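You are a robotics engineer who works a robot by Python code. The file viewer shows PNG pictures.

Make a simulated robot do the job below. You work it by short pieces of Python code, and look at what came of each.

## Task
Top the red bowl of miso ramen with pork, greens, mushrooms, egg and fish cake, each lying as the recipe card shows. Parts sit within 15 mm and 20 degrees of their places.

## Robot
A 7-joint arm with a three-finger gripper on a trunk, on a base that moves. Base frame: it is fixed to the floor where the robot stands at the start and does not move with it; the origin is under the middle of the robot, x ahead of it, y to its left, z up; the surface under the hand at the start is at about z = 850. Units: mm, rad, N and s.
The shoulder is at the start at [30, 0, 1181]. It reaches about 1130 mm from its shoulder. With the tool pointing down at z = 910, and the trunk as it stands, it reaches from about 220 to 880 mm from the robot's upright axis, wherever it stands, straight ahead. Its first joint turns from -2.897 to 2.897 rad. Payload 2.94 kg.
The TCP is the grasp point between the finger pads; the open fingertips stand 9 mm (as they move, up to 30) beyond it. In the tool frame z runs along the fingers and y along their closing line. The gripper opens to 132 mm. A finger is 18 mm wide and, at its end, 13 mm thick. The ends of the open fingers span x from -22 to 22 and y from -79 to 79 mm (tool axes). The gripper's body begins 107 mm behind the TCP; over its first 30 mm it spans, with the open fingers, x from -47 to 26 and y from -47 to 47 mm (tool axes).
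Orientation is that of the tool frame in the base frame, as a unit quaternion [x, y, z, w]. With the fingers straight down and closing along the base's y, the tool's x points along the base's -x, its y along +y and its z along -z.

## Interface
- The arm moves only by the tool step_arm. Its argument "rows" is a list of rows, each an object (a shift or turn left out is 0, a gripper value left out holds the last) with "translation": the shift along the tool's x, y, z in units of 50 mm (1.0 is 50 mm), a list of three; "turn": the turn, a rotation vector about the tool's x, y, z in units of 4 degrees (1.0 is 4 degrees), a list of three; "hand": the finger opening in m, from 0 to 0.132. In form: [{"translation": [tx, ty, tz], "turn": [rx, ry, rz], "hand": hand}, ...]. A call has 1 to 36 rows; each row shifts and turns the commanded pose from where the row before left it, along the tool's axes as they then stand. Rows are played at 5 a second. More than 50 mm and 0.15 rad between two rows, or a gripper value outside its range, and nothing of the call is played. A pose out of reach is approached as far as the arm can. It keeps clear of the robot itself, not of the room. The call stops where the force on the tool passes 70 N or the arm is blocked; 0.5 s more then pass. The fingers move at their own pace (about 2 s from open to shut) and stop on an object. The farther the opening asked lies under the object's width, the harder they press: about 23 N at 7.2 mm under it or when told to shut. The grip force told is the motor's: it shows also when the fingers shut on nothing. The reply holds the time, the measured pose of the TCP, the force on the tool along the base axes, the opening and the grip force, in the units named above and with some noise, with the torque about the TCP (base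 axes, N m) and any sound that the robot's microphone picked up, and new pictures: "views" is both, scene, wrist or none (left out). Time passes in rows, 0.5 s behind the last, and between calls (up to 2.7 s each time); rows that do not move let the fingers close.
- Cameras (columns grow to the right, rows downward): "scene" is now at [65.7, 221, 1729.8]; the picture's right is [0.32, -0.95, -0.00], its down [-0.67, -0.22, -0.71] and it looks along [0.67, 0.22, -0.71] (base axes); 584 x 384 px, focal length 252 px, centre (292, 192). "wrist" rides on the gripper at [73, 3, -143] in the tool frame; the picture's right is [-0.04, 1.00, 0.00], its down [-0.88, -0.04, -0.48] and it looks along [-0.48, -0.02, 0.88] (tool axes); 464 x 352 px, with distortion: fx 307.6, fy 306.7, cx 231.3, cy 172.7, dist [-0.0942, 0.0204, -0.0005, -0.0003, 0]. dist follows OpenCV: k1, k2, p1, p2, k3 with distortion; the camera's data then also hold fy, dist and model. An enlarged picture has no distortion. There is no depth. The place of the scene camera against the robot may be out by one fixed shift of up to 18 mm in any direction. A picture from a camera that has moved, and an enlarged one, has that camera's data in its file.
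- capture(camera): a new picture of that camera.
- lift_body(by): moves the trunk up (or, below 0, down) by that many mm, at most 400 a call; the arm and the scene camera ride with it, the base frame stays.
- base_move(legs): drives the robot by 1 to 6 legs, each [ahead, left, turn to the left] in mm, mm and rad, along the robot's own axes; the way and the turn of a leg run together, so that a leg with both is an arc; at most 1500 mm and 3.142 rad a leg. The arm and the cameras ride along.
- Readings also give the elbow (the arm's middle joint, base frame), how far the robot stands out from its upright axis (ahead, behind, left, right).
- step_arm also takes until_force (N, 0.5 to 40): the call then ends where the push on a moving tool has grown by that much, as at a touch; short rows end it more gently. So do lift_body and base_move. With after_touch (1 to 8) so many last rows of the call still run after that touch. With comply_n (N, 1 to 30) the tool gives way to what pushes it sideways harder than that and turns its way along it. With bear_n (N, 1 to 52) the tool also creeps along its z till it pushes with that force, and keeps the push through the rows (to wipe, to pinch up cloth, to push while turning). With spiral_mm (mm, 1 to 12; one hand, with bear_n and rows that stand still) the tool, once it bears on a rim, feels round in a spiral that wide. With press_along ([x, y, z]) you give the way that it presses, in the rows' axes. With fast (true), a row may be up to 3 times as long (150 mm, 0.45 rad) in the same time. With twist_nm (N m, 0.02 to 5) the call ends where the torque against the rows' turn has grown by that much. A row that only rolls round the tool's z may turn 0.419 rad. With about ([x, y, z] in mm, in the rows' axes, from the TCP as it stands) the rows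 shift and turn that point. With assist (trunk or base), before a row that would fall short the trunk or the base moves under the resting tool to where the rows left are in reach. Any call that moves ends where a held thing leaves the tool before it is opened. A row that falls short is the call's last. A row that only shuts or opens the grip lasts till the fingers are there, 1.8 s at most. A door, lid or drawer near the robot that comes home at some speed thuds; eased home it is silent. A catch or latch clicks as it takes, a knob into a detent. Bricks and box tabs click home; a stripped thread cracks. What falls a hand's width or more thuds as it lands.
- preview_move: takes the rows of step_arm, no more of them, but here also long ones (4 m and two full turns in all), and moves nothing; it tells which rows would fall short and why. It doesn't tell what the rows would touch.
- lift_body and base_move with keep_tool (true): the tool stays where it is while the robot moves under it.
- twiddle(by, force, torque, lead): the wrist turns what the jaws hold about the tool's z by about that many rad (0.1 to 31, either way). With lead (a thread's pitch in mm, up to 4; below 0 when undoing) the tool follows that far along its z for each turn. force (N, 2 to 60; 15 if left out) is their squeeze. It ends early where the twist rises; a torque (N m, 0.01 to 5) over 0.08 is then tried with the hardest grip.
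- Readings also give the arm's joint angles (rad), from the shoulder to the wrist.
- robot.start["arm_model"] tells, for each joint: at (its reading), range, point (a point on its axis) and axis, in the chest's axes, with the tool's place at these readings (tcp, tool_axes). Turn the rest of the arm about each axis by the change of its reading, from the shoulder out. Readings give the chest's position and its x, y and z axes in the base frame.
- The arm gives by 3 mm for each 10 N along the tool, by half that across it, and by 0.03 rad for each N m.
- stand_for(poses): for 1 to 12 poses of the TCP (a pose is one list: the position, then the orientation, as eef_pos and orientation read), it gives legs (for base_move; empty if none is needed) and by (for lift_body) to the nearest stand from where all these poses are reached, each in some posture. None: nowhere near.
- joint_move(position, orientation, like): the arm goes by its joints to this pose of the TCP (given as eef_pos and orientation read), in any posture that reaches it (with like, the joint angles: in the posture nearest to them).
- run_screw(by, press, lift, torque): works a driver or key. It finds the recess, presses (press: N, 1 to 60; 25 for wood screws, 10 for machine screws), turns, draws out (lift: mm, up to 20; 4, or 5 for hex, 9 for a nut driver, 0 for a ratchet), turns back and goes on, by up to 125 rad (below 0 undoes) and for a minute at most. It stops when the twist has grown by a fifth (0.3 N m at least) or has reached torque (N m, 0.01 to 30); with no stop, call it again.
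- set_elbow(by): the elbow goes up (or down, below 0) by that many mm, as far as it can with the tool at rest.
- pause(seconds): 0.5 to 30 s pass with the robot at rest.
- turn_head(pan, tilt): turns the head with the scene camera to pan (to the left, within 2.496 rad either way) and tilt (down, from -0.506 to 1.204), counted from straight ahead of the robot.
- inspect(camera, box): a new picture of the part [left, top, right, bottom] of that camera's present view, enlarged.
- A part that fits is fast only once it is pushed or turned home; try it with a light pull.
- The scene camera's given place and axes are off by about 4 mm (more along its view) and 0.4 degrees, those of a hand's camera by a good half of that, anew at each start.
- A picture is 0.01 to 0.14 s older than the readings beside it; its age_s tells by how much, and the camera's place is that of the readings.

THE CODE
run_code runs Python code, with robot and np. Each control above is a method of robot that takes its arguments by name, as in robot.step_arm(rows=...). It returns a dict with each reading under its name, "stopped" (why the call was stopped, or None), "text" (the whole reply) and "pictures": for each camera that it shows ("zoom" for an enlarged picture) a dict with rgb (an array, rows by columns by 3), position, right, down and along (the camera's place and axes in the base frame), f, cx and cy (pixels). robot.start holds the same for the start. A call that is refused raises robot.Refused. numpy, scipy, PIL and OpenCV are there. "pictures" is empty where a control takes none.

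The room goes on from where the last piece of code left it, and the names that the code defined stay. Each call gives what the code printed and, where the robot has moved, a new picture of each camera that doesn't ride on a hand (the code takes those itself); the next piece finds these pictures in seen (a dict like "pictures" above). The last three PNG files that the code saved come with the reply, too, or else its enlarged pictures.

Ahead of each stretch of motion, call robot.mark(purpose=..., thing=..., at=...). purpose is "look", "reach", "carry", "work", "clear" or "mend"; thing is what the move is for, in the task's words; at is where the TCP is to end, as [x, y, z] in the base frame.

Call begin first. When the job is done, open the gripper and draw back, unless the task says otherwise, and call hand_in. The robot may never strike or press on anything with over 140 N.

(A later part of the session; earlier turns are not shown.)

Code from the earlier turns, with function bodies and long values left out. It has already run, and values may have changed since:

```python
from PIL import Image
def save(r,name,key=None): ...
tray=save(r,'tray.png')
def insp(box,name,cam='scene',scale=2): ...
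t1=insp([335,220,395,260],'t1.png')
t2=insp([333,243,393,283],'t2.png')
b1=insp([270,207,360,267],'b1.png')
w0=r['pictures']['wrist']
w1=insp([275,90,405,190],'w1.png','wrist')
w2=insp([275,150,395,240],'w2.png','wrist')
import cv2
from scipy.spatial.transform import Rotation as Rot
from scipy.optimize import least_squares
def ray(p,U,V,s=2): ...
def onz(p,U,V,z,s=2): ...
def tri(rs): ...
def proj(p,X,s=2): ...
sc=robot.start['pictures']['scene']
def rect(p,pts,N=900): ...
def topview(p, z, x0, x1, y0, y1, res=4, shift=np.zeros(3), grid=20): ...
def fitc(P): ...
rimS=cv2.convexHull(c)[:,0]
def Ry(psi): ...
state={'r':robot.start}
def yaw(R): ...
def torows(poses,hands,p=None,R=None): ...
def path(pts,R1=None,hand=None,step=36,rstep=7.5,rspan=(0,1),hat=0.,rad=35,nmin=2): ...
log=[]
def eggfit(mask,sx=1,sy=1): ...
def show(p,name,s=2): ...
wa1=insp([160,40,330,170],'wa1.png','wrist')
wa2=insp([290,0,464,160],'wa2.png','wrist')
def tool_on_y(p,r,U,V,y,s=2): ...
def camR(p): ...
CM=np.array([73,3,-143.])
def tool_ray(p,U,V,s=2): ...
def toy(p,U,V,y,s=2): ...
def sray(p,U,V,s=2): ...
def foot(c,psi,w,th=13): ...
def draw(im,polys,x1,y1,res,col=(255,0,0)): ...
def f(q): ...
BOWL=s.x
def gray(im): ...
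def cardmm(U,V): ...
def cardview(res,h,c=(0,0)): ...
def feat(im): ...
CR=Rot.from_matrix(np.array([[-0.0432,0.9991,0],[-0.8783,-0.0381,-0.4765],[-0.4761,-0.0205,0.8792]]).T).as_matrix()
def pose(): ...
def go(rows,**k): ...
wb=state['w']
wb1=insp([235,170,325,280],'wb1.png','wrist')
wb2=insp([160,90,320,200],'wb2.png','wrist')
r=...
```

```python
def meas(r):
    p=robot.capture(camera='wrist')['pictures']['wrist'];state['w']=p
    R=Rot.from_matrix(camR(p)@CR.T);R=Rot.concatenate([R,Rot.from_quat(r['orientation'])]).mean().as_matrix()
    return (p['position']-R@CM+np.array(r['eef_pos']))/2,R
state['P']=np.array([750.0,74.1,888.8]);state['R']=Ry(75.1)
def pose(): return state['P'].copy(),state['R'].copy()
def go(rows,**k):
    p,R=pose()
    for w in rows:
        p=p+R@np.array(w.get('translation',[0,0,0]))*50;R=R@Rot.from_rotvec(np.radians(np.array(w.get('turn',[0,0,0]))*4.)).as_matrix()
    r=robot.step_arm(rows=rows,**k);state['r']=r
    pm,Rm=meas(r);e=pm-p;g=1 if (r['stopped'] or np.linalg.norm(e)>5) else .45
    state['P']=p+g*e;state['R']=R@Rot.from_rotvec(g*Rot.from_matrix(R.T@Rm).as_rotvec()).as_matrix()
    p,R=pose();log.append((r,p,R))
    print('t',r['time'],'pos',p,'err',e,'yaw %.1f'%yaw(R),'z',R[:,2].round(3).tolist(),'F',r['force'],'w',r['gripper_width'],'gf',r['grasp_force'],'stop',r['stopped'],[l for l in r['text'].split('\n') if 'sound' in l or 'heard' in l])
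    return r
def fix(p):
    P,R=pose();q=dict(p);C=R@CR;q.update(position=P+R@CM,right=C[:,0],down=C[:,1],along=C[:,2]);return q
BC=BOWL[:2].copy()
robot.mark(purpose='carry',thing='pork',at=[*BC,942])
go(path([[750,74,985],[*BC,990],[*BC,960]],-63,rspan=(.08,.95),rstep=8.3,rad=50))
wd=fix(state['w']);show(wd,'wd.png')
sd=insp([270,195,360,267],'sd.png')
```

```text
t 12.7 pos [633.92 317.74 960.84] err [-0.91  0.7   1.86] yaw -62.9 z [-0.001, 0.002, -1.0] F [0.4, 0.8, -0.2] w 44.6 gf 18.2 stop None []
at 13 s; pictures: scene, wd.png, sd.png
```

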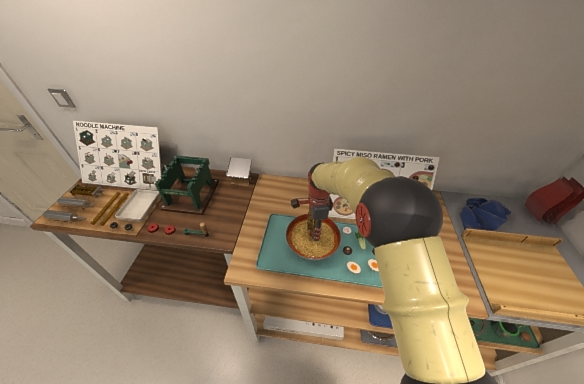

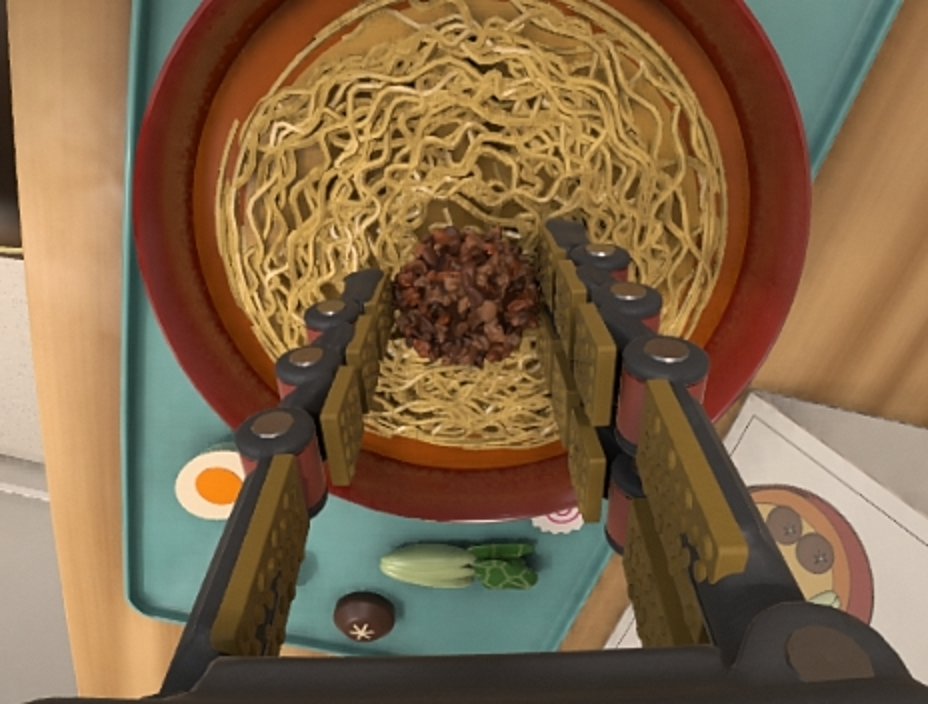

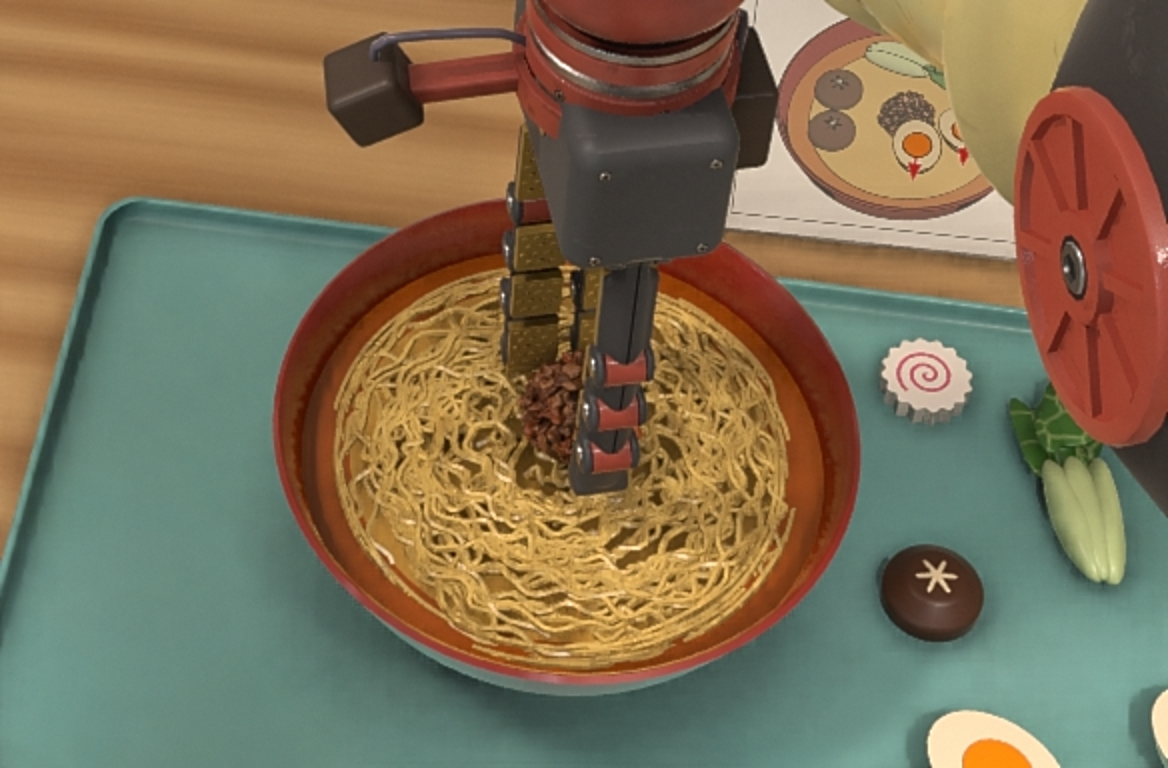

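```python
rimD=[(201,2),(165,57),(143,120),(133,190),(143,280),(175,355),(220,420),(400,514),(470,522),(540,517),(722,411),(770,342),(801,260),(811,190),(801,115),(776,52),(745,3)]
def f(q):
    a=[np.linalg.norm((lambda o,d:o+d*(q[2]-o[2])/d[2])(*sray(b1,u,v,1))[:2]-q[4:6])-q[3] for u,v in rimS[::3]]
    b=[np.linalg.norm(onz(wd,u,v,q[2])[:2]-q[:2])-q[3] for u,v in rimD]
    return np.r_[a,b]
s=least_squares(f,[635,318,930,105,635,318]);print(s.x,s.fun[-17:])
wd1=fix(insp([160,250,310,335],'wd1.png','wrist'))
print('stem',tri([ray(wd,381,565),ray(wa1,824,370),sray(t1,548,560)]))
print('mushR',tri([ray(wd,361,631),ray(wa1,648,180.5),ray(wb,656,189.5)]))
print('eggL',tri([ray(wd,217,485),ray(wa2,657,342),sray(t2,395,458)]))
broth=[(196,200),(203,135),(226,65),(265,8),(207,275),(235,335),(400,461),(470,471),(540,463),(748,200),(741,130),(718,60),(690,15),(738,280),(710,340)]
for z in (905,908,911):print(z,fitc([onz(wd,u,v,z) for u,v in broth]))
# table and tray direction
for a,b,p,z in [((224,281),(485,317),sc,852),((187,222),(900,50),w0,852),((100,60),(510,112),tray,867),((40,277),(530,349),tray,867)]:
    s_=2 if p is w0 else 1;d=onz(p,*a,z,s_)-onz(p,*b,z,s_);print(np.degrees(np.arctan(-d[0]/d[1])))
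```

```text
[635.06 320.72 925.34 104.88 638.28 318.11] [-0.13  0.1  -0.32 -0.33 -0.12 -0.42  0.98 -0.53  0.1   1.24 -0.8  -1.05
 -0.54  0.52  0.59  0.33  0.29]
stem (array([674.29, 119.5 , 864.55]), [array([ 0.3, -0.5,  0.7]), array([ 0.1, -0.6, -0.2]), array([-0.4,  1.2, -0.4])])
mushR (array([681.72,  69.52, 870.99]), [array([ 0.5,  0.2, -0.1]), array([-0. , -0.4, -0.1]), array([-0.5,  0.2,  0.2])])
eggL (array([578.36, 146.86, 874.79]), [array([ 1.2, -1.4,  1.3]), array([ 0.1, -0.6, -0.4]), array([-1.3,  2. , -1. ])])
905 (array([636.11, 321.18,  94.91]), np.float64(1.2378264722785723))
908 (array([635.61, 322.13,  93.48]), np.float64(1.218420394866637))
911 (array([635.12, 323.08,  92.06]), np.float64(1.1990480256631648))
10.421276556528005
11.278444210199815
9.09559794598549
9.497252268386877
at 13 s; pictures: wd1.png
```

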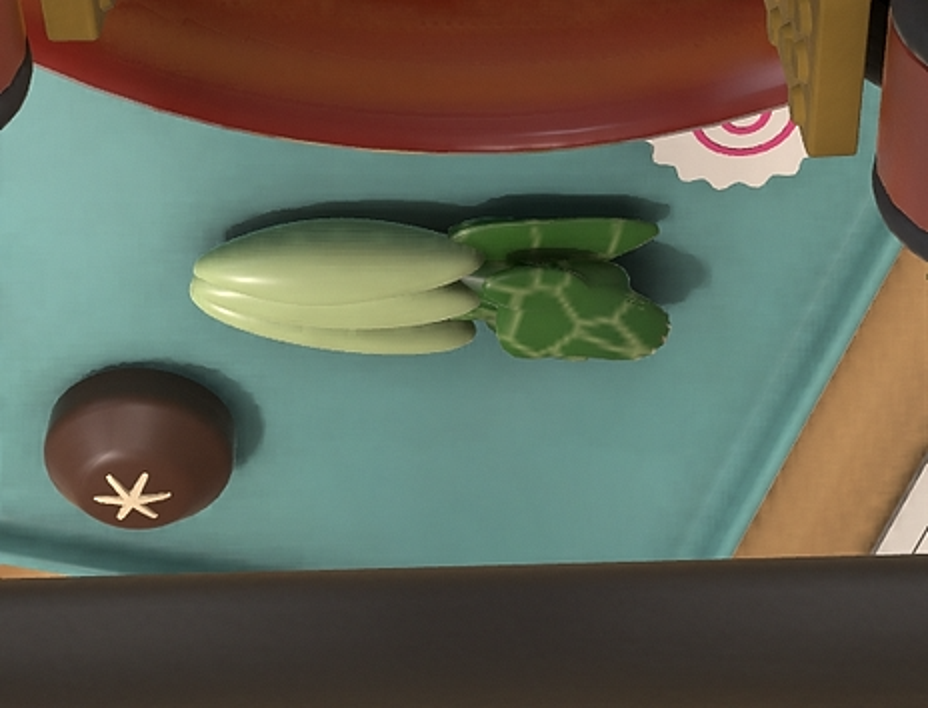

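```python
BC=np.array([635.5,319.5]);TH=10.2
def down(xy,zfast,zend,psi=None,fine=1.5,coarse=5):
    p,R=pose();R1=R if psi is None else Ry(psi)
    n=max(1,int(np.ceil((p[2]-zfast)/coarse)));a=np.array([*xy,zfast]);rv=Rot.from_matrix(R.T@R1).as_rotvec()
    poses=[(p+(a-p)*(i+1)/n,R@Rot.from_rotvec(rv*(i+1)/n).as_matrix()) for i in range(n)]
    m=int(np.ceil((zfast-zend)/fine))
    poses+=[(np.array([*xy,zfast+(zend-zfast)*(i+1)/m]),R1) for i in range(m)]
    return torows(poses,[None]*len(poses))
r=go(down([634.6,319],946,930,-63),until_force=2)
print(r['text']);show(state['w'],'w.png')
```

```text
t 14.4 pos [634.84 318.72 944.15] err [ 0.24 -0.28 14.15] yaw -63.2 z [-0.002, 0.002, -1.0] F [-0.2, 0.0, 0.0] w 44.6 gf 18.2 stop stopped in row 6: the force on the tool changed by as much as was asked; the commanded pose now lies on the row's line, as far along as the tool got []
time: 14.4
eef_pos: [634.8, 319.0, 943.2]
orientation: [0.524, 0.852, 0.0, -0.001]
force: [-0.2, 0.0, 0.0]
wrist_torque: [-0.02, 0.01, -0.02]
gripper_width: 44.6
grasp_force: 18.2
joint angles: [-0.483, 0.604, 0.377, 1.297, 0.003, 0.86, 1.585]
elbow: [325.6, 154.6, 1455.2]
joints allow a turn about the tool's z of: [1.396, -4.538]
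trunk travel left (down, up): [-244.0, 296.0]
robot x, y, heading: [-0.5, -2.0, 0.001]
stands out: [700.0, 270.0, 410.0, 270.0]
chest position: [5.8, 3.9, 1178.3]
chest axes: [[1.0, 0.0, -0.0054], [0.0, 1.0, -0.0035], [0.0054, 0.0035, 1.0]]
head pan, tilt: [0.321, 0.784]
stopped in row 6: the force on the tool changed by as much as was asked; the commanded pose now lies on the row's line, as far along as the tool got
at 14 s; pictures: scene, w.png
```

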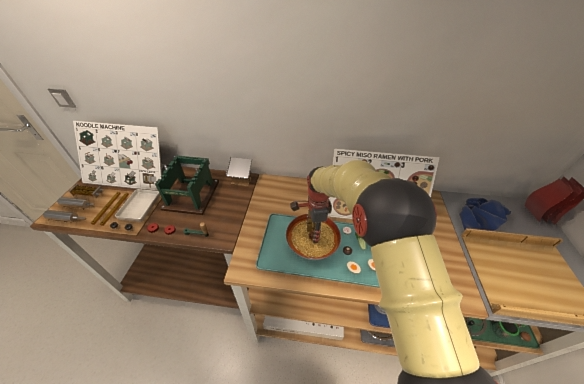

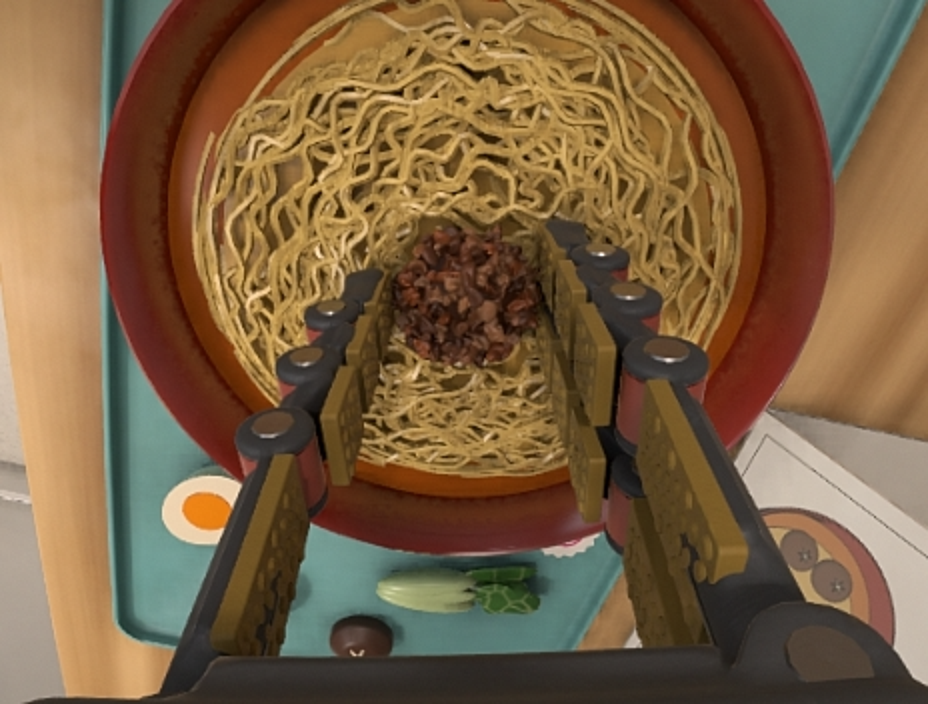

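```python
GE=np.array([674.3,119.3]);GA=18
GP=GE+33*np.array([np.cos(np.radians(GA)),np.sin(np.radians(GA))])
robot.mark(purpose='clear',thing='pork',at=[634.8,318.7,995])
go([{'hand':0.054}])
robot.mark(purpose='reach',thing='greens',at=[*GP,889])
rows=path([[634.8,318.7,1005],[*GP,1000],[*GP,925]],GA,hand=44,hat=.25,rspan=(.15,.85),rstep=8.3,rad=45)
go(rows)
we=fix(state['w']);show(we,'w.png')
def check(p,z,w,h=80,name='tv.png',res=5,c=None,psi=None):
    P,R=pose();x=round(P[0]);y=round(P[1])
    im=topview(p,z,x-h,x+h,y-h,y+h,res);draw(im,foot(P if c is None else c,yaw(R) if psi is None else psi,w),x+h,y+h,res);Image.fromarray(im).save(name)
check(we,866,44)
sd=insp([270,207,360,267],'sd.png')
```

```text
t 15.1 pos [634.72 318.75 944.19] err [-0.26  0.05  0.08] yaw -63.2 z [-0.003, 0.001, -1.0] F [-0.5, 0.9, 0.1] w 53.7 gf 0.1 stop None []
t 18.4 pos [705.87 129.66 924.87] err [ 0.41  0.37 -0.28] yaw 18.0 z [0.0, 0.001, -1.0] F [0.2, -0.3, 0.2] w 43.8 gf 0.0 stop None []
at 18 s; pictures: scene, w.png, tv.png, sd.png
```

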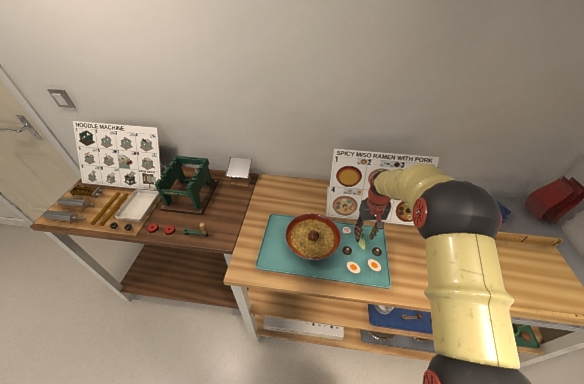

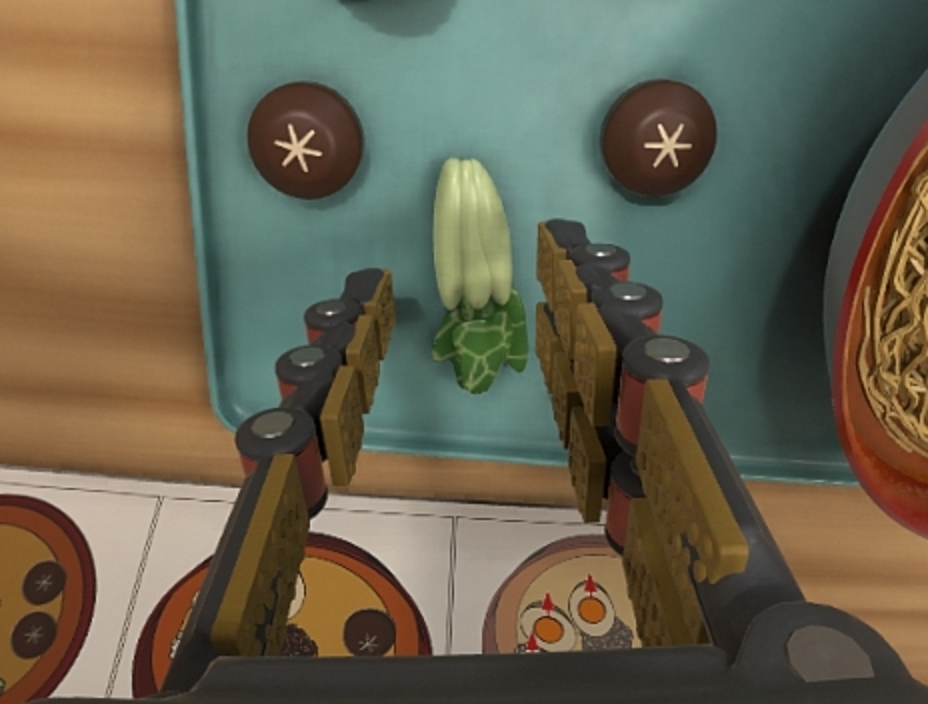

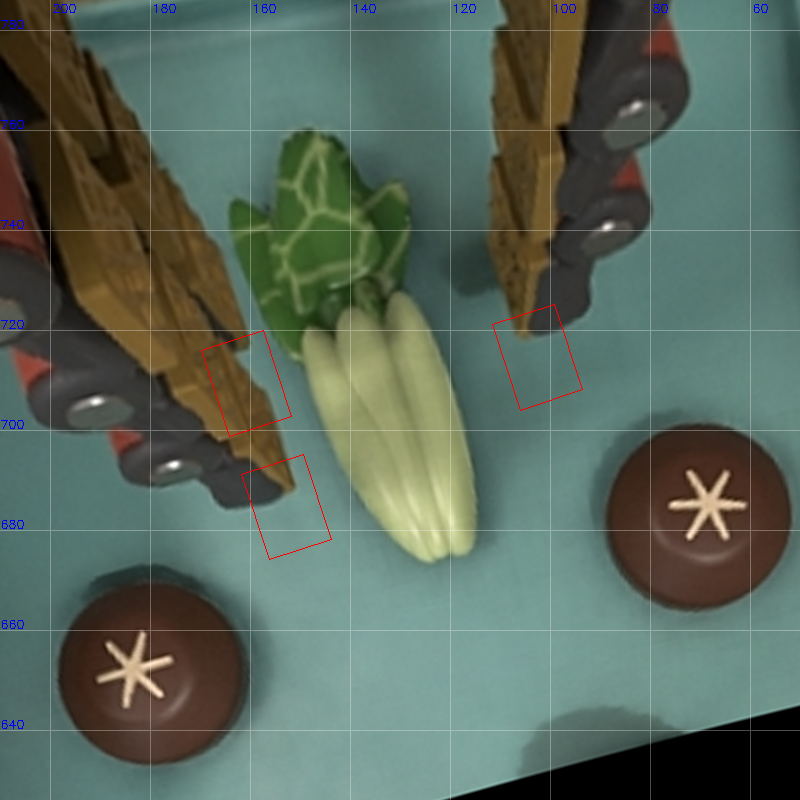

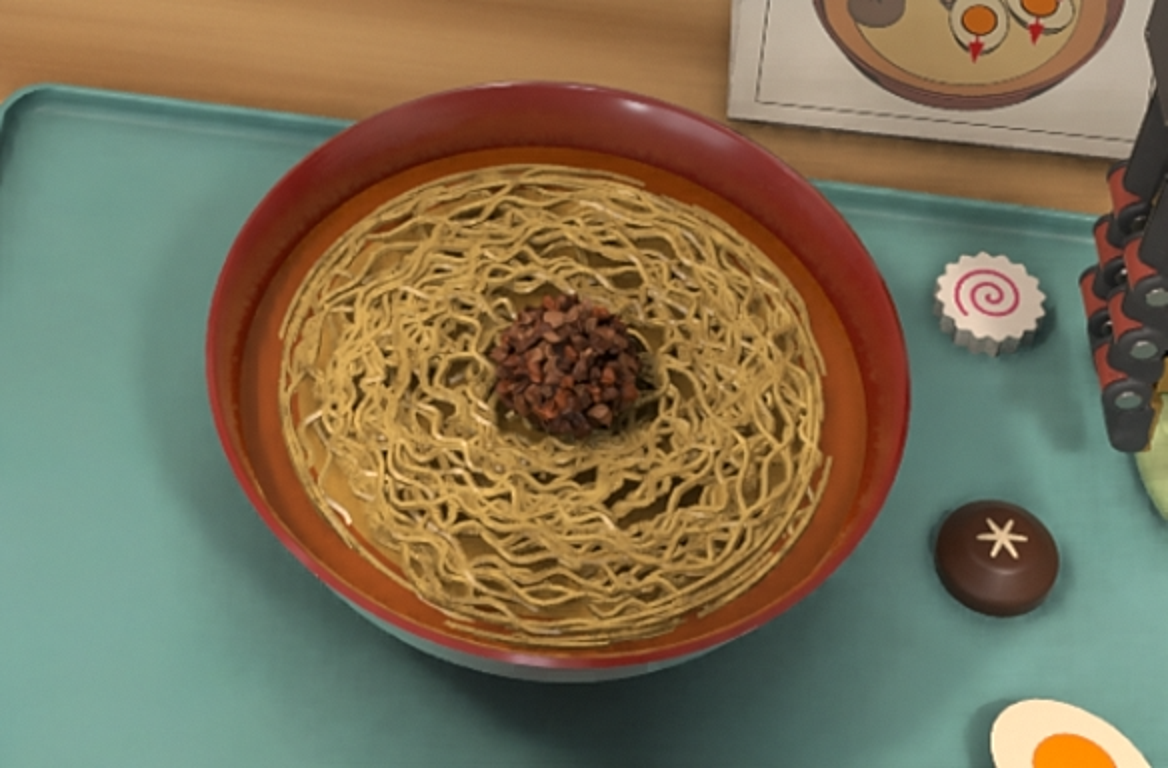

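```python
r=go(path([[704.5,131.6,889.5]],18.5,step=9),until_force=4)
if not r['stopped']:
    r=go([{'hand':0.021}])
we=fix(state['w']);show(we,'w.png');check(we,866,r['gripper_width'])
```

```text
t 20.3 pos [704.56 131.59 890.09] err [ 0.13 -0.02  1.31] yaw 18.5 z [-0.0, 0.001, -1.0] F [0.5, -0.3, 0.1] w 43.8 gf 0.2 stop None []
t 21.2 pos [704.84 131.35 890.01] err [ 0.63 -0.53 -0.17] yaw 18.5 z [0.0, 0.001, -1.0] F [-0.4, 1.2, 0.0] w 32.2 gf 22.6 stop None []
at 21 s; pictures: scene, w.png, tv.png
```

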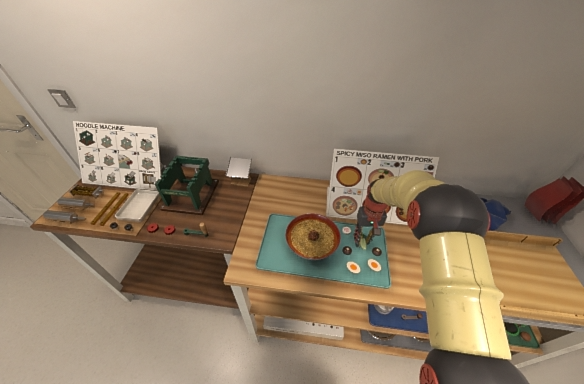

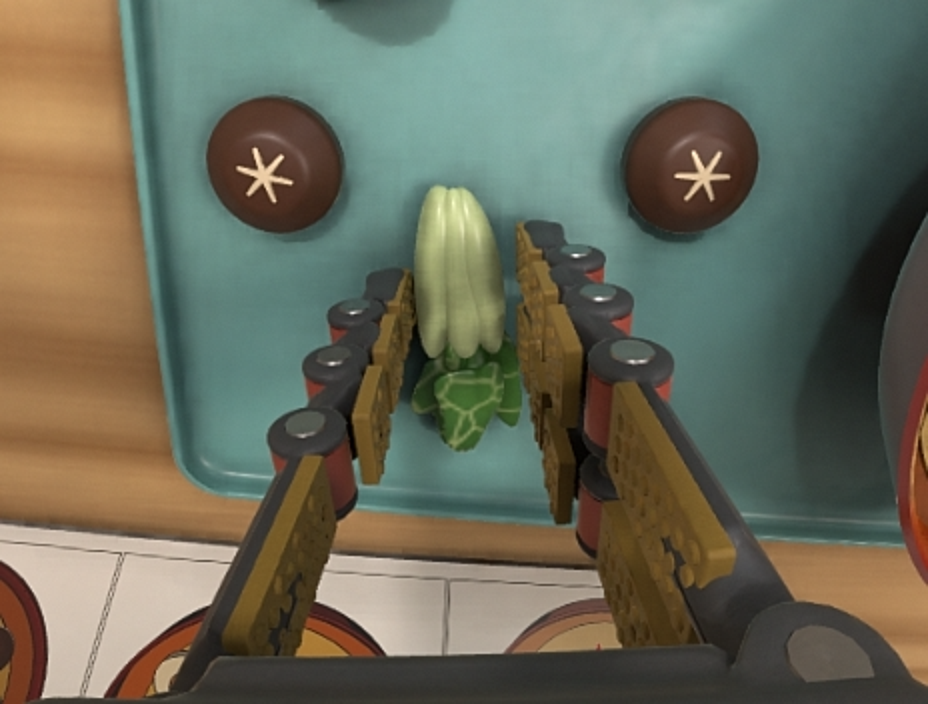

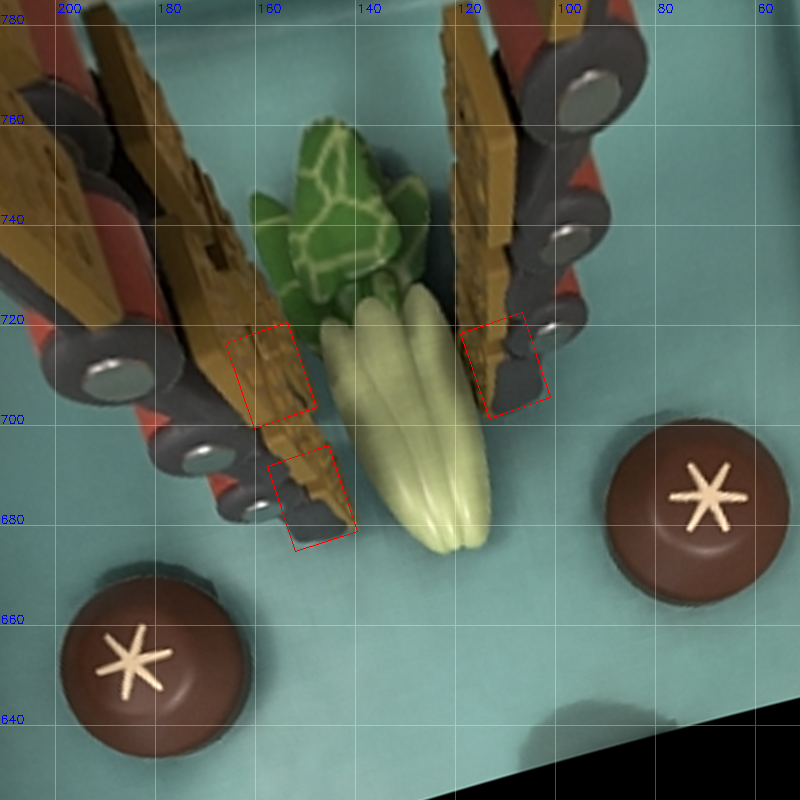

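```python
def c2b(u,v):
    a=np.radians(TH);return BC+v*np.array([np.cos(a),np.sin(a)])+u*np.array([np.sin(a),-np.cos(a)])
def b2c(X):
    a=np.radians(TH);d=np.array(X)[...,:2]-BC;return np.stack([d@[np.sin(a),-np.cos(a)],d@[np.cos(a),np.sin(a)]],-1)
def bview(p,z,polys=(),res=4,h=112,shift=np.zeros(3),name='bv.png',tg=True):
    us=np.arange(-h,h,1/res);U,V=np.meshgrid(us,-us)
    XY=c2b(U.ravel()[:,None],V.ravel()[:,None])
    uv=proj(p,np.c_[XY,np.full(len(XY),z)]-shift,1).astype(np.float32)
    im=cv2.remap(p['rgb'],uv[:,0].reshape(U.shape),uv[:,1].reshape(U.shape),cv2.INTER_CUBIC).copy()
    px=lambda c:np.int32(np.round(np.c_[(np.atleast_2d(c)[:,0]+h)*res,(h-np.atleast_2d(c)[:,1])*res]))
    for q in polys: cv2.polylines(im,[px(b2c(q))],True,(255,0,0),1)
    if tg:
        t=np.linspace(0,6.283,60)
        for (u,v,a,b,an) in [(0,0,22,22,0),(-59.4,11.9,18.5,18.5,0),(-53.4,-30.6,18.5,18.5,0),(21.9,-57.3,26.3,19.3,-70),(55.7,-30.6,26.3,19.3,-30),(61.7,14,17.5,17.5,0),(-22,56,27,13.5,0),(0,0,94.5,94.5,0)]:
            an=np.radians(an);cv2.polylines(im,[px(np.c_[u+a*np.cos(t)*np.cos(an)-b*np.sin(t)*np.sin(an),v+a*np.cos(t)*np.sin(an)+b*np.sin(t)*np.cos(an)])],True,(0,255,255),1)
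    Image.fromarray(im).save(name);return im
GT=c2b(-14.5,55)
robot.mark(purpose='carry',thing='greens',at=[*GT,945])
P,R=pose()
go(path([[P[0],P[1],995],[*GT,1000],[*GT,976]],-80,rspan=(.15,.92),rstep=8.3,rad=45))
wf=fix(state['w']);show(wf,'w.png');bview(wf,912,foot(GT,-80,37))
```

```text
t 24.9 pos [687.15 343.18 976.05] err [ 0.19 -0.73  0.11] yaw -80.0 z [0.0, 0.002, -1.0] F [0.7, 0.4, 0.3] w 32.2 gf 22.9 stop None []
at 25 s; pictures: scene, w.png, bv.png
```

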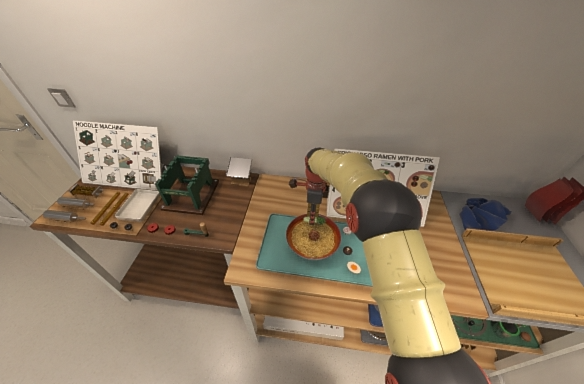

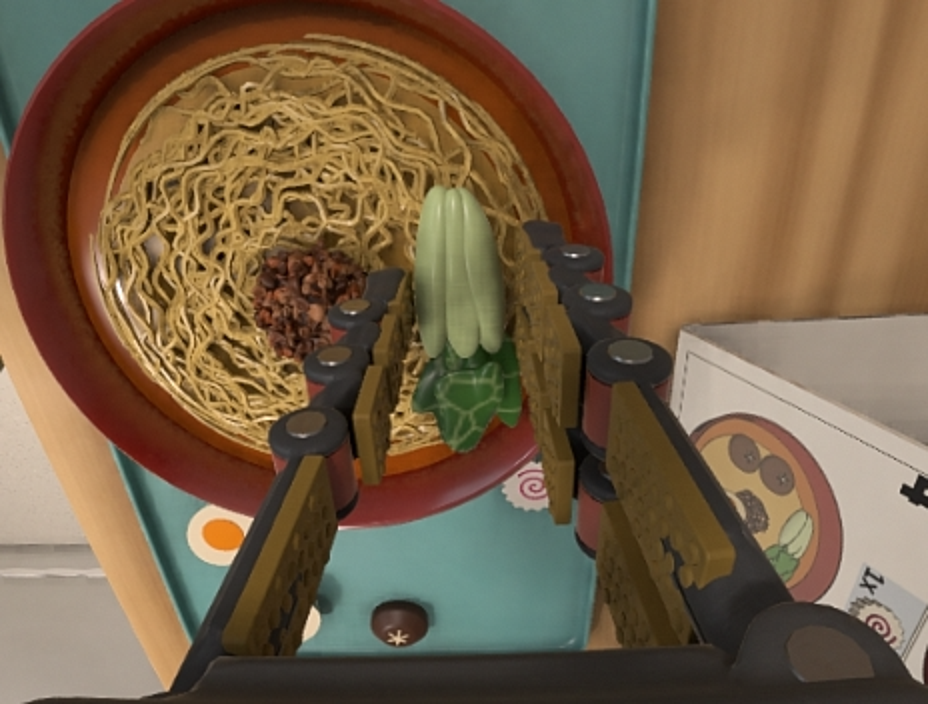

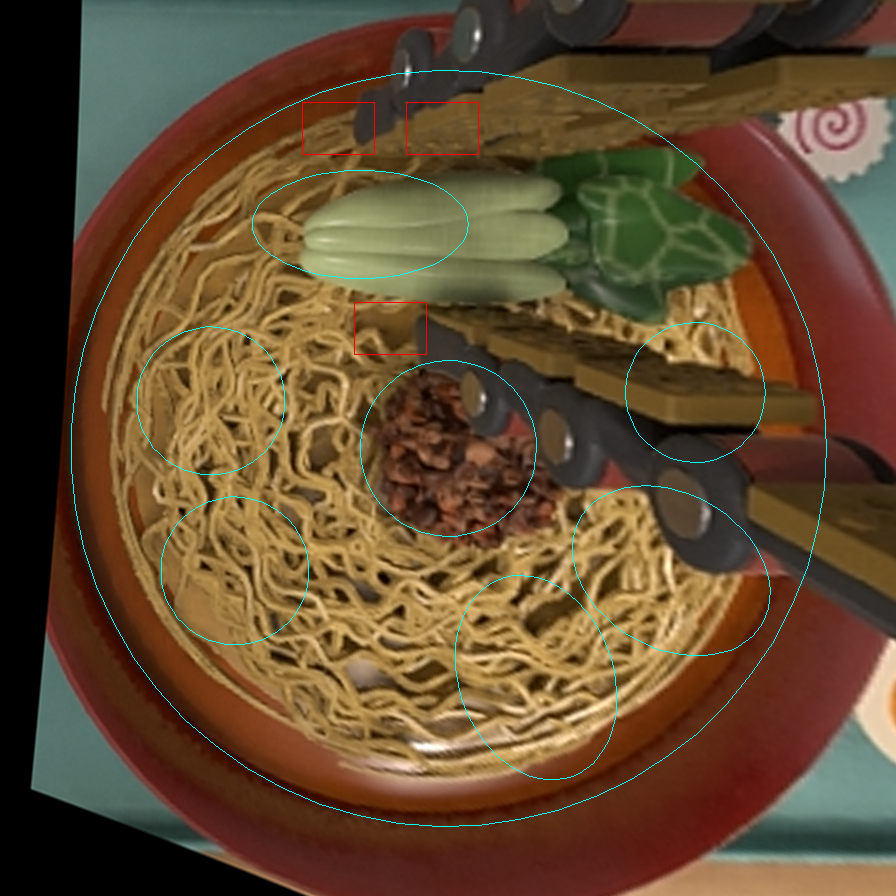

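```python
rimF=[(100,1),(50,70),(17,140),(3,220),(15,300),(55,385),(110,443),(170,486),(230,511),(350,528),(420,519),(490,489),(607,255),(588,175),(545,95),(490,35),(442,1)]
for z in (922,925,928):print(z,fitc([onz(wf,u,v,z) for u,v in rimF]))
GT=c2b(-15.5,56)
r=go(down(GT,949,932,-80),until_force=2)
wg=fix(state['w']);show(wg,'w.png');sd=insp([270,195,360,267],'sd.png')
```

```text
922 (array([633.27, 317.92, 107.9 ]), np.float64(1.0213449013183749))
925 (array([633.94, 319.4 , 106.26]), np.float64(1.005574257545138))
928 (array([634.61, 320.89, 104.62]), np.float64(0.9898078274967962))
t 27.5 pos [687.59 344.14 946.04] err [-0.28 -0.54 14.04] yaw -79.8 z [0.0, 0.0, -1.0] F [-0.8, 0.4, 0.1] w 32.2 gf 22.4 stop stopped in row 11: the force on the tool changed by as much as was asked; the commanded pose now lies on the row's line, as far along as the tool got []
at 28 s; pictures: scene, w.png, sd.png
```

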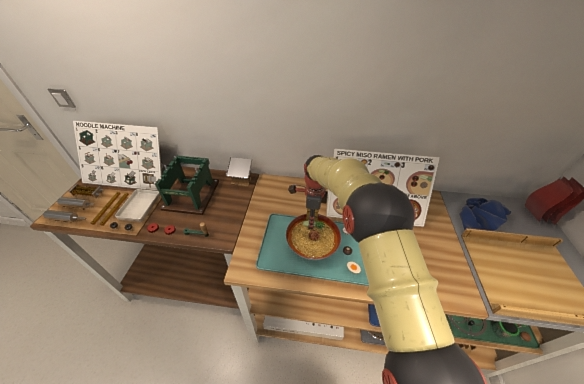

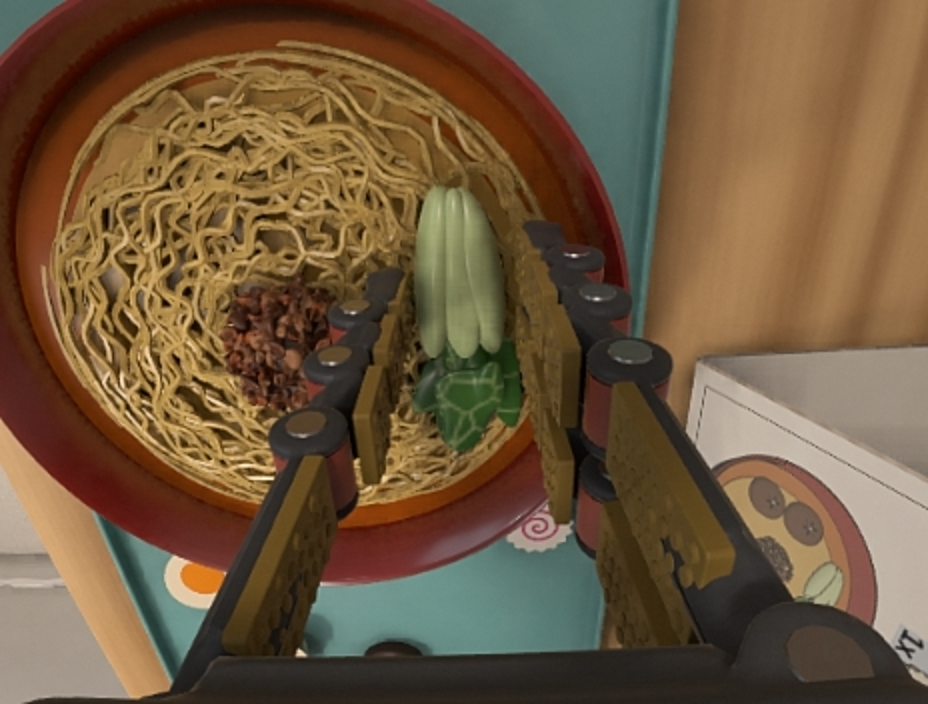

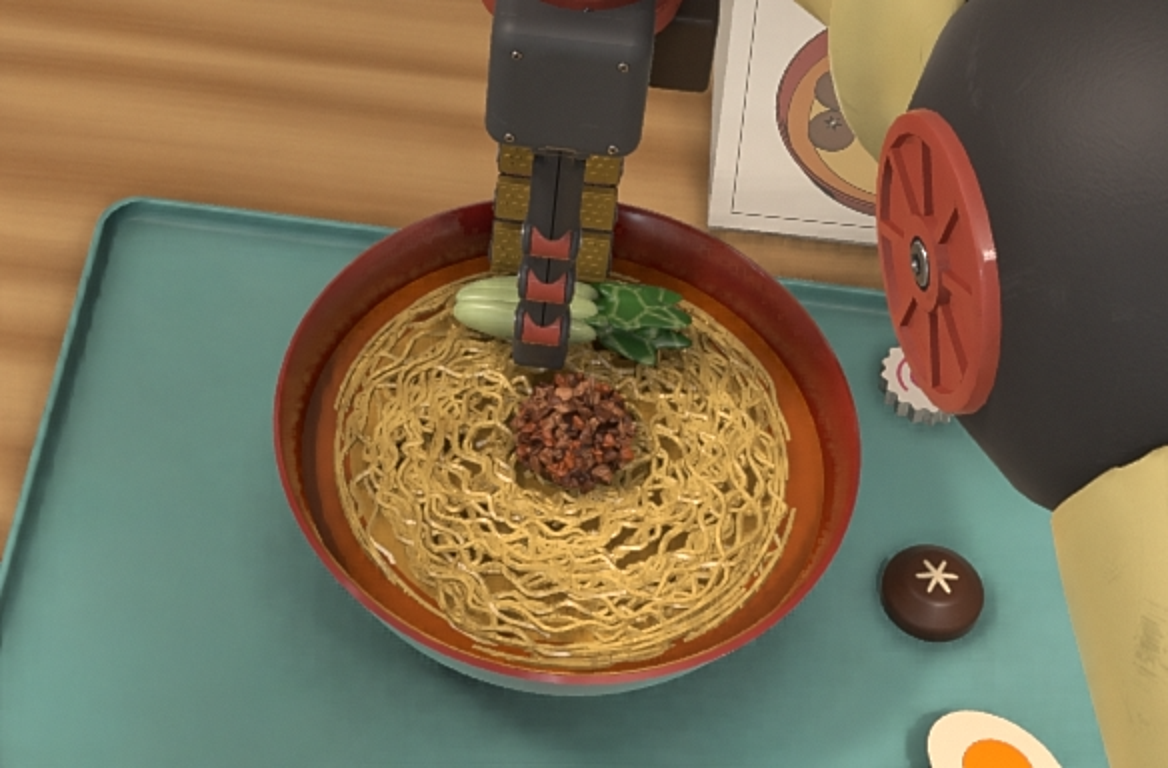

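```python
from scipy.spatial import cKDTree
def ell(u,v,a,b,an=0):
    t=np.linspace(0,2*np.pi,72,endpoint=False);an=np.radians(an)
    return np.c_[u+a*np.cos(t)*np.cos(an)-b*np.sin(t)*np.sin(an),v+a*np.cos(t)*np.sin(an)+b*np.sin(t)*np.cos(an)].astype(np.float32)
def dens(q): return np.concatenate([np.linspace(q[i],q[(i+1)%len(q)],8,endpoint=False) for i in range(len(q))])
def sd_(pts,poly): return min(-cv2.pointPolygonTest(poly,(float(a),float(b)),True) for a,b in pts)
def clear(uv,psi,w,ob):
    pts=np.concatenate([dens(b2c(q)) for q in foot(c2b(*uv),psi,w,12.5)])
    d={k:round(sd_(pts,o),1) for k,o in ob.items()};d['wall']=round(float(98-np.linalg.norm(pts,axis=1).max()),1);return d
OB={'pork':ell(1,-1,22.5,22.5),'gr':np.float32([(-48,50),(-35,43),(-10,40),(28,34),(44,45),(44,55),(42,72),(0,70),(-35,66),(-48,60)])}
M1=(-59.4,11.9);M2=(-53.4,-30.6)
for nm,uv,ex in [('M1 first',M1,{}),('M2 first',M2,{}),('M1 second',M1,{'m':ell(*M2,18.7,18.7)}),('M2 second',M2,{'m':ell(*M1,18.7,18.7)})]:
    print(nm,[(ps,min(clear(uv,ps,42,{**OB,**ex}).values())) for ps in range(-140,200,10)])
```

```text
M1 first [(-140, -1.1), (-130, -0.3), (-120, 3.0), (-110, 5.2), (-100, 4.2), (-90, 1.5), (-80, -1.0), (-70, -1.0), (-60, -0.3), (-50, -1.8), (-40, -2.5), (-30, -2.6), (-20, -1.9), (-10, -0.5), (0, 1.1), (10, -0.9), (20, -2.1), (30, -2.6), (40, -2.4), (50, -1.5), (60, 0.2), (70, 2.5), (80, 4.5), (90, 4.3), (100, 5.2), (110, 9.0), (120, 8.0), (130, 2.7), (140, -0.4), (150, -0.3), (160, 2.7), (170, 2.9), (180, 3.4), (190, 2.8)]
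M2 first [(-140, 2.5), (-130, 1.9), (-120, 1.7), (-110, -0.6), (-100, 0.4), (-90, 4.3), (-80, 8.5), (-70, 11.7), (-60, 12.3), (-50, 8.0), (-40, 4.3), (-30, 1.3), (-20, -1.0), (-10, -2.6), (0, -3.5), (10, -3.6), (20, -3.0), (30, -1.6), (40, 0.4), (50, -1.6), (60, -3.0), (70, -3.6), (80, -3.5), (90, -2.6), (100, -1.0), (110, 1.3), (120, 4.3), (130, 8.0), (140, 12.3), (150, 11.7), (160, 8.5), (170, 3.2), (180, -0.1), (190, -0.3)]
M1 second [(-140, -1.1), (-130, -0.3), (-120, 3.0), (-110, -1.1), (-100, -6.6), (-90, -10.2), (-80, -9.7), (-70, -9.2), (-60, -10.2), (-50, -9.3), (-40, -4.8), (-30, -2.6), (-20, -1.9), (-10, -0.5), (0, 1.1), (10, -0.9), (20, -2.1), (30, -2.6), (40, -2.4), (50, -4.2), (60, -8.7), (70, -14.1), (80, -14.3), (90, -11.4), (100, -9.7), (110, -8.9), (120, -10.2), (130, -12.3), (140, -15.6), (150, -12.1), (160, -7.0), (170, -2.9), (180, 1.6), (190, 2.8)]
M2 second [(-140, -0.1), (-130, -4.2), (-120, -8.7), (-110, -14.1), (-100, -14.3), (-90, -11.4), (-80, -9.7), (-70, -8.9), (-60, -10.2), (-50, -12.3), (-40, -15.6), (-30, -12.1), (-20, -7.0), (-10, -2.9), (0, -3.5), (10, -3.6), (20, -3.0), (30, -1.6), (40, 0.4), (50, -1.6), (60, -3.0), (70, -3.6), (80, -6.6), (90, -10.2), (100, -9.7), (110, -9.2), (120, -10.2), (130, -9.3), (140, -4.8), (150, 0.9), (160, 6.0), (170, 3.2), (180, -0.1), (190, -0.3)]
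at 28 s; pictures: none, as the robot has not moved
```

```python
P,R=pose();MR=np.array([682.2,69.3])
robot.mark(purpose='clear',thing='greens',at=[P[0],P[1],1000])
go([{'hand':0.039}])
robot.mark(purpose='reach',thing='mushroom',at=[*MR,889])
go(path([[P[0],P[1],1010],[*MR,1005],[*MR,918]],62,hand=47,hat=.25,rspan=(.1,.92),rstep=8.3,rad=40))
wh=fix(state['w']);show(wh,'w.png');check(wh,863,47)
sd=insp([270,207,360,267],'sd.png')
```

```text
t 28.3 pos [687.45 344.28 945.93] err [-0.31  0.32 -0.23] yaw -79.8 z [0.0, 0.0, -1.0] F [-0.6, 0.8, 0.3] w 39.4 gf 0.1 stop None []
t 32.9 pos [681.97  69.54 918.38] err [-0.5   0.54  0.84] yaw 62.0 z [0.0, -0.001, -1.0] F [0.7, -0.5, -0.7] w 47.3 gf 0.2 stop None []
at 33 s; pictures: scene, w.png, tv.png, sd.png
```

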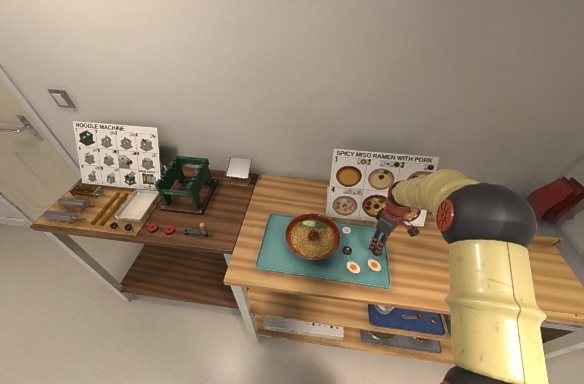

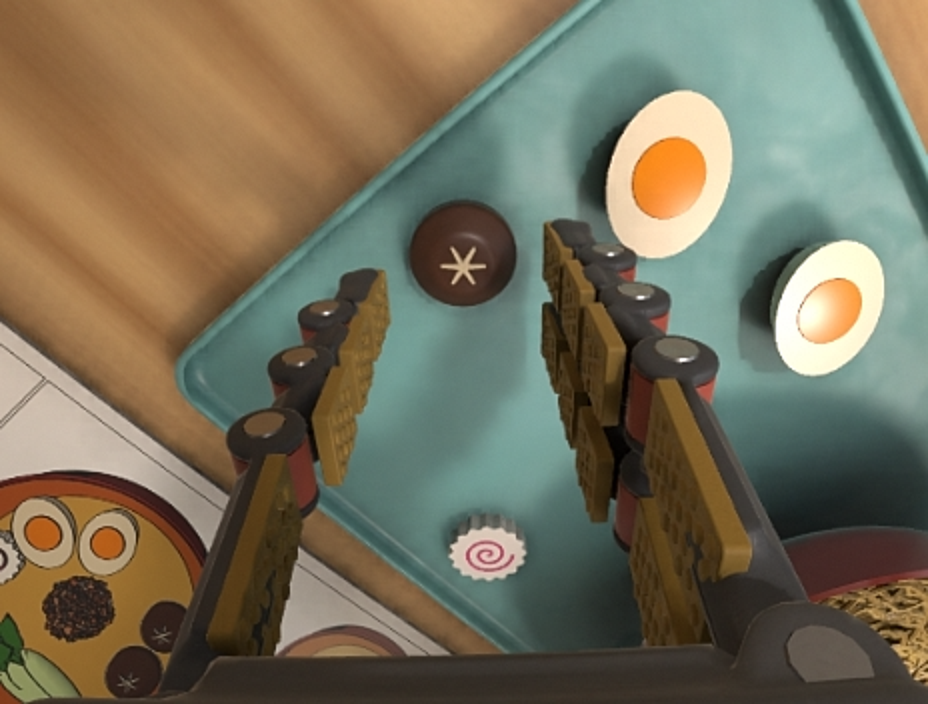

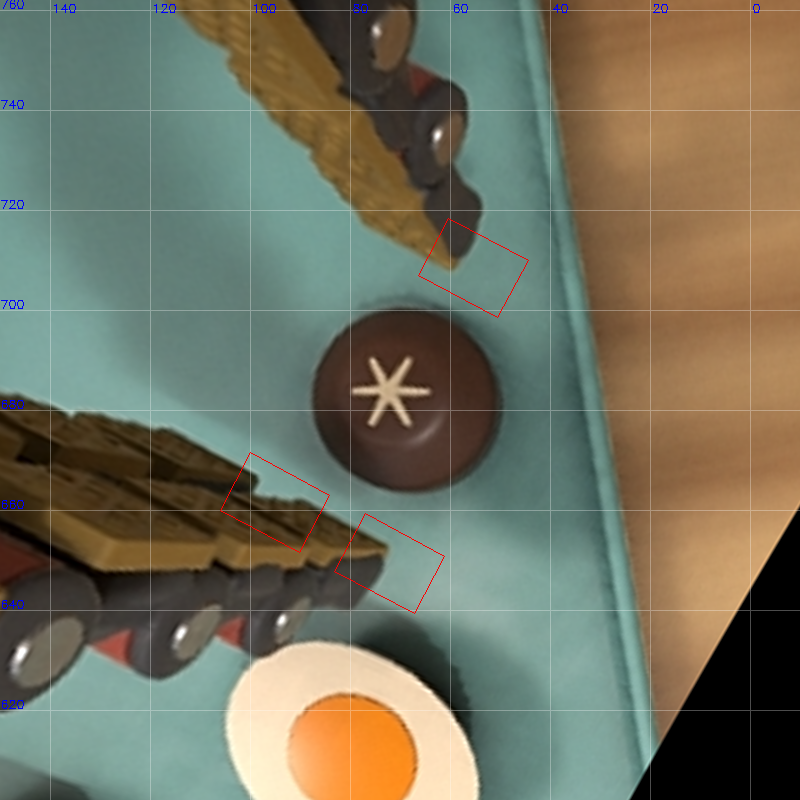

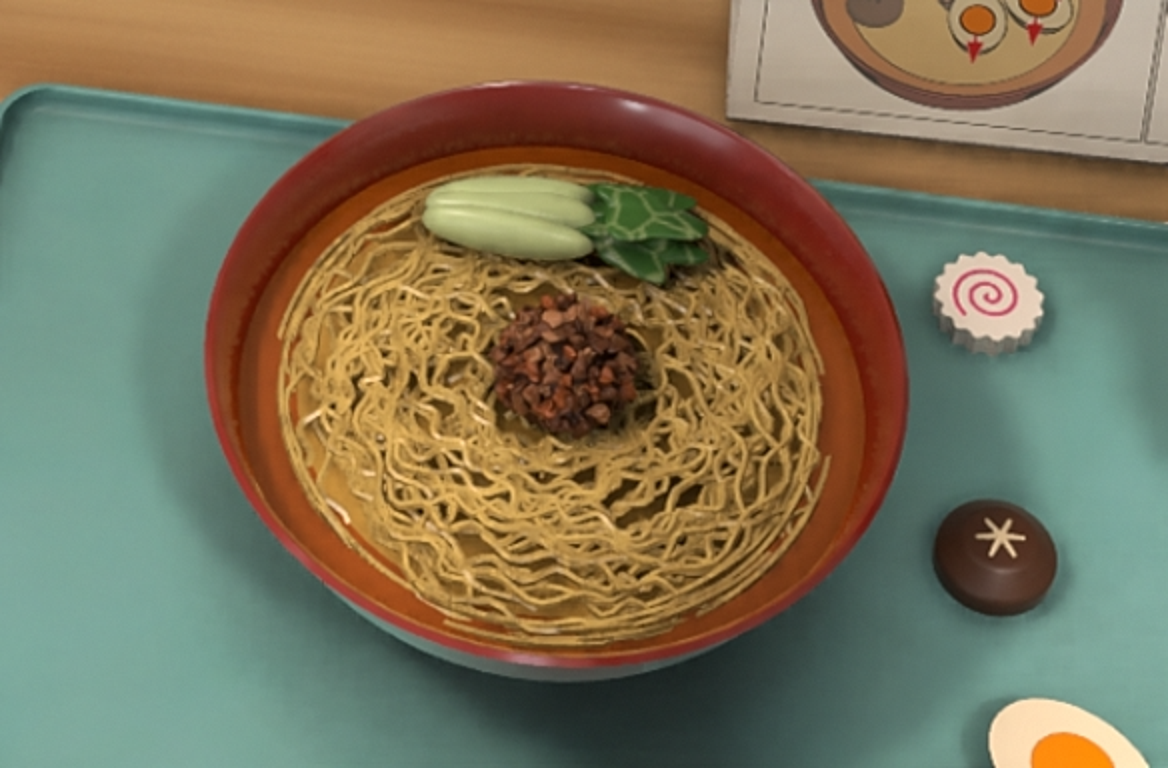

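```python
r=go(path([[682.3,68.8,888]],62,step=8),until_force=4)
if not r['stopped']:
    r=go([{'hand':0.032}])
w_=fix(state['w']);show(w_,'w.png');check(w_,863,r['gripper_width'])
```

```text
t 34.8 pos [682.16  68.45 888.55] err [-0.3  -0.78  1.23] yaw 62.0 z [0.001, -0.001, -1.0] F [-0.1, -0.1, -0.7] w 47.3 gf 0.0 stop None []
t 36.1 pos [681.96  68.27 888.96] err [-0.44 -0.4   0.91] yaw 62.0 z [0.001, -0.003, -1.0] F [0.2, 0.3, 0.9] w 36.5 gf 11.3 stop None []
at 36 s; pictures: scene, w.png, tv.png
```

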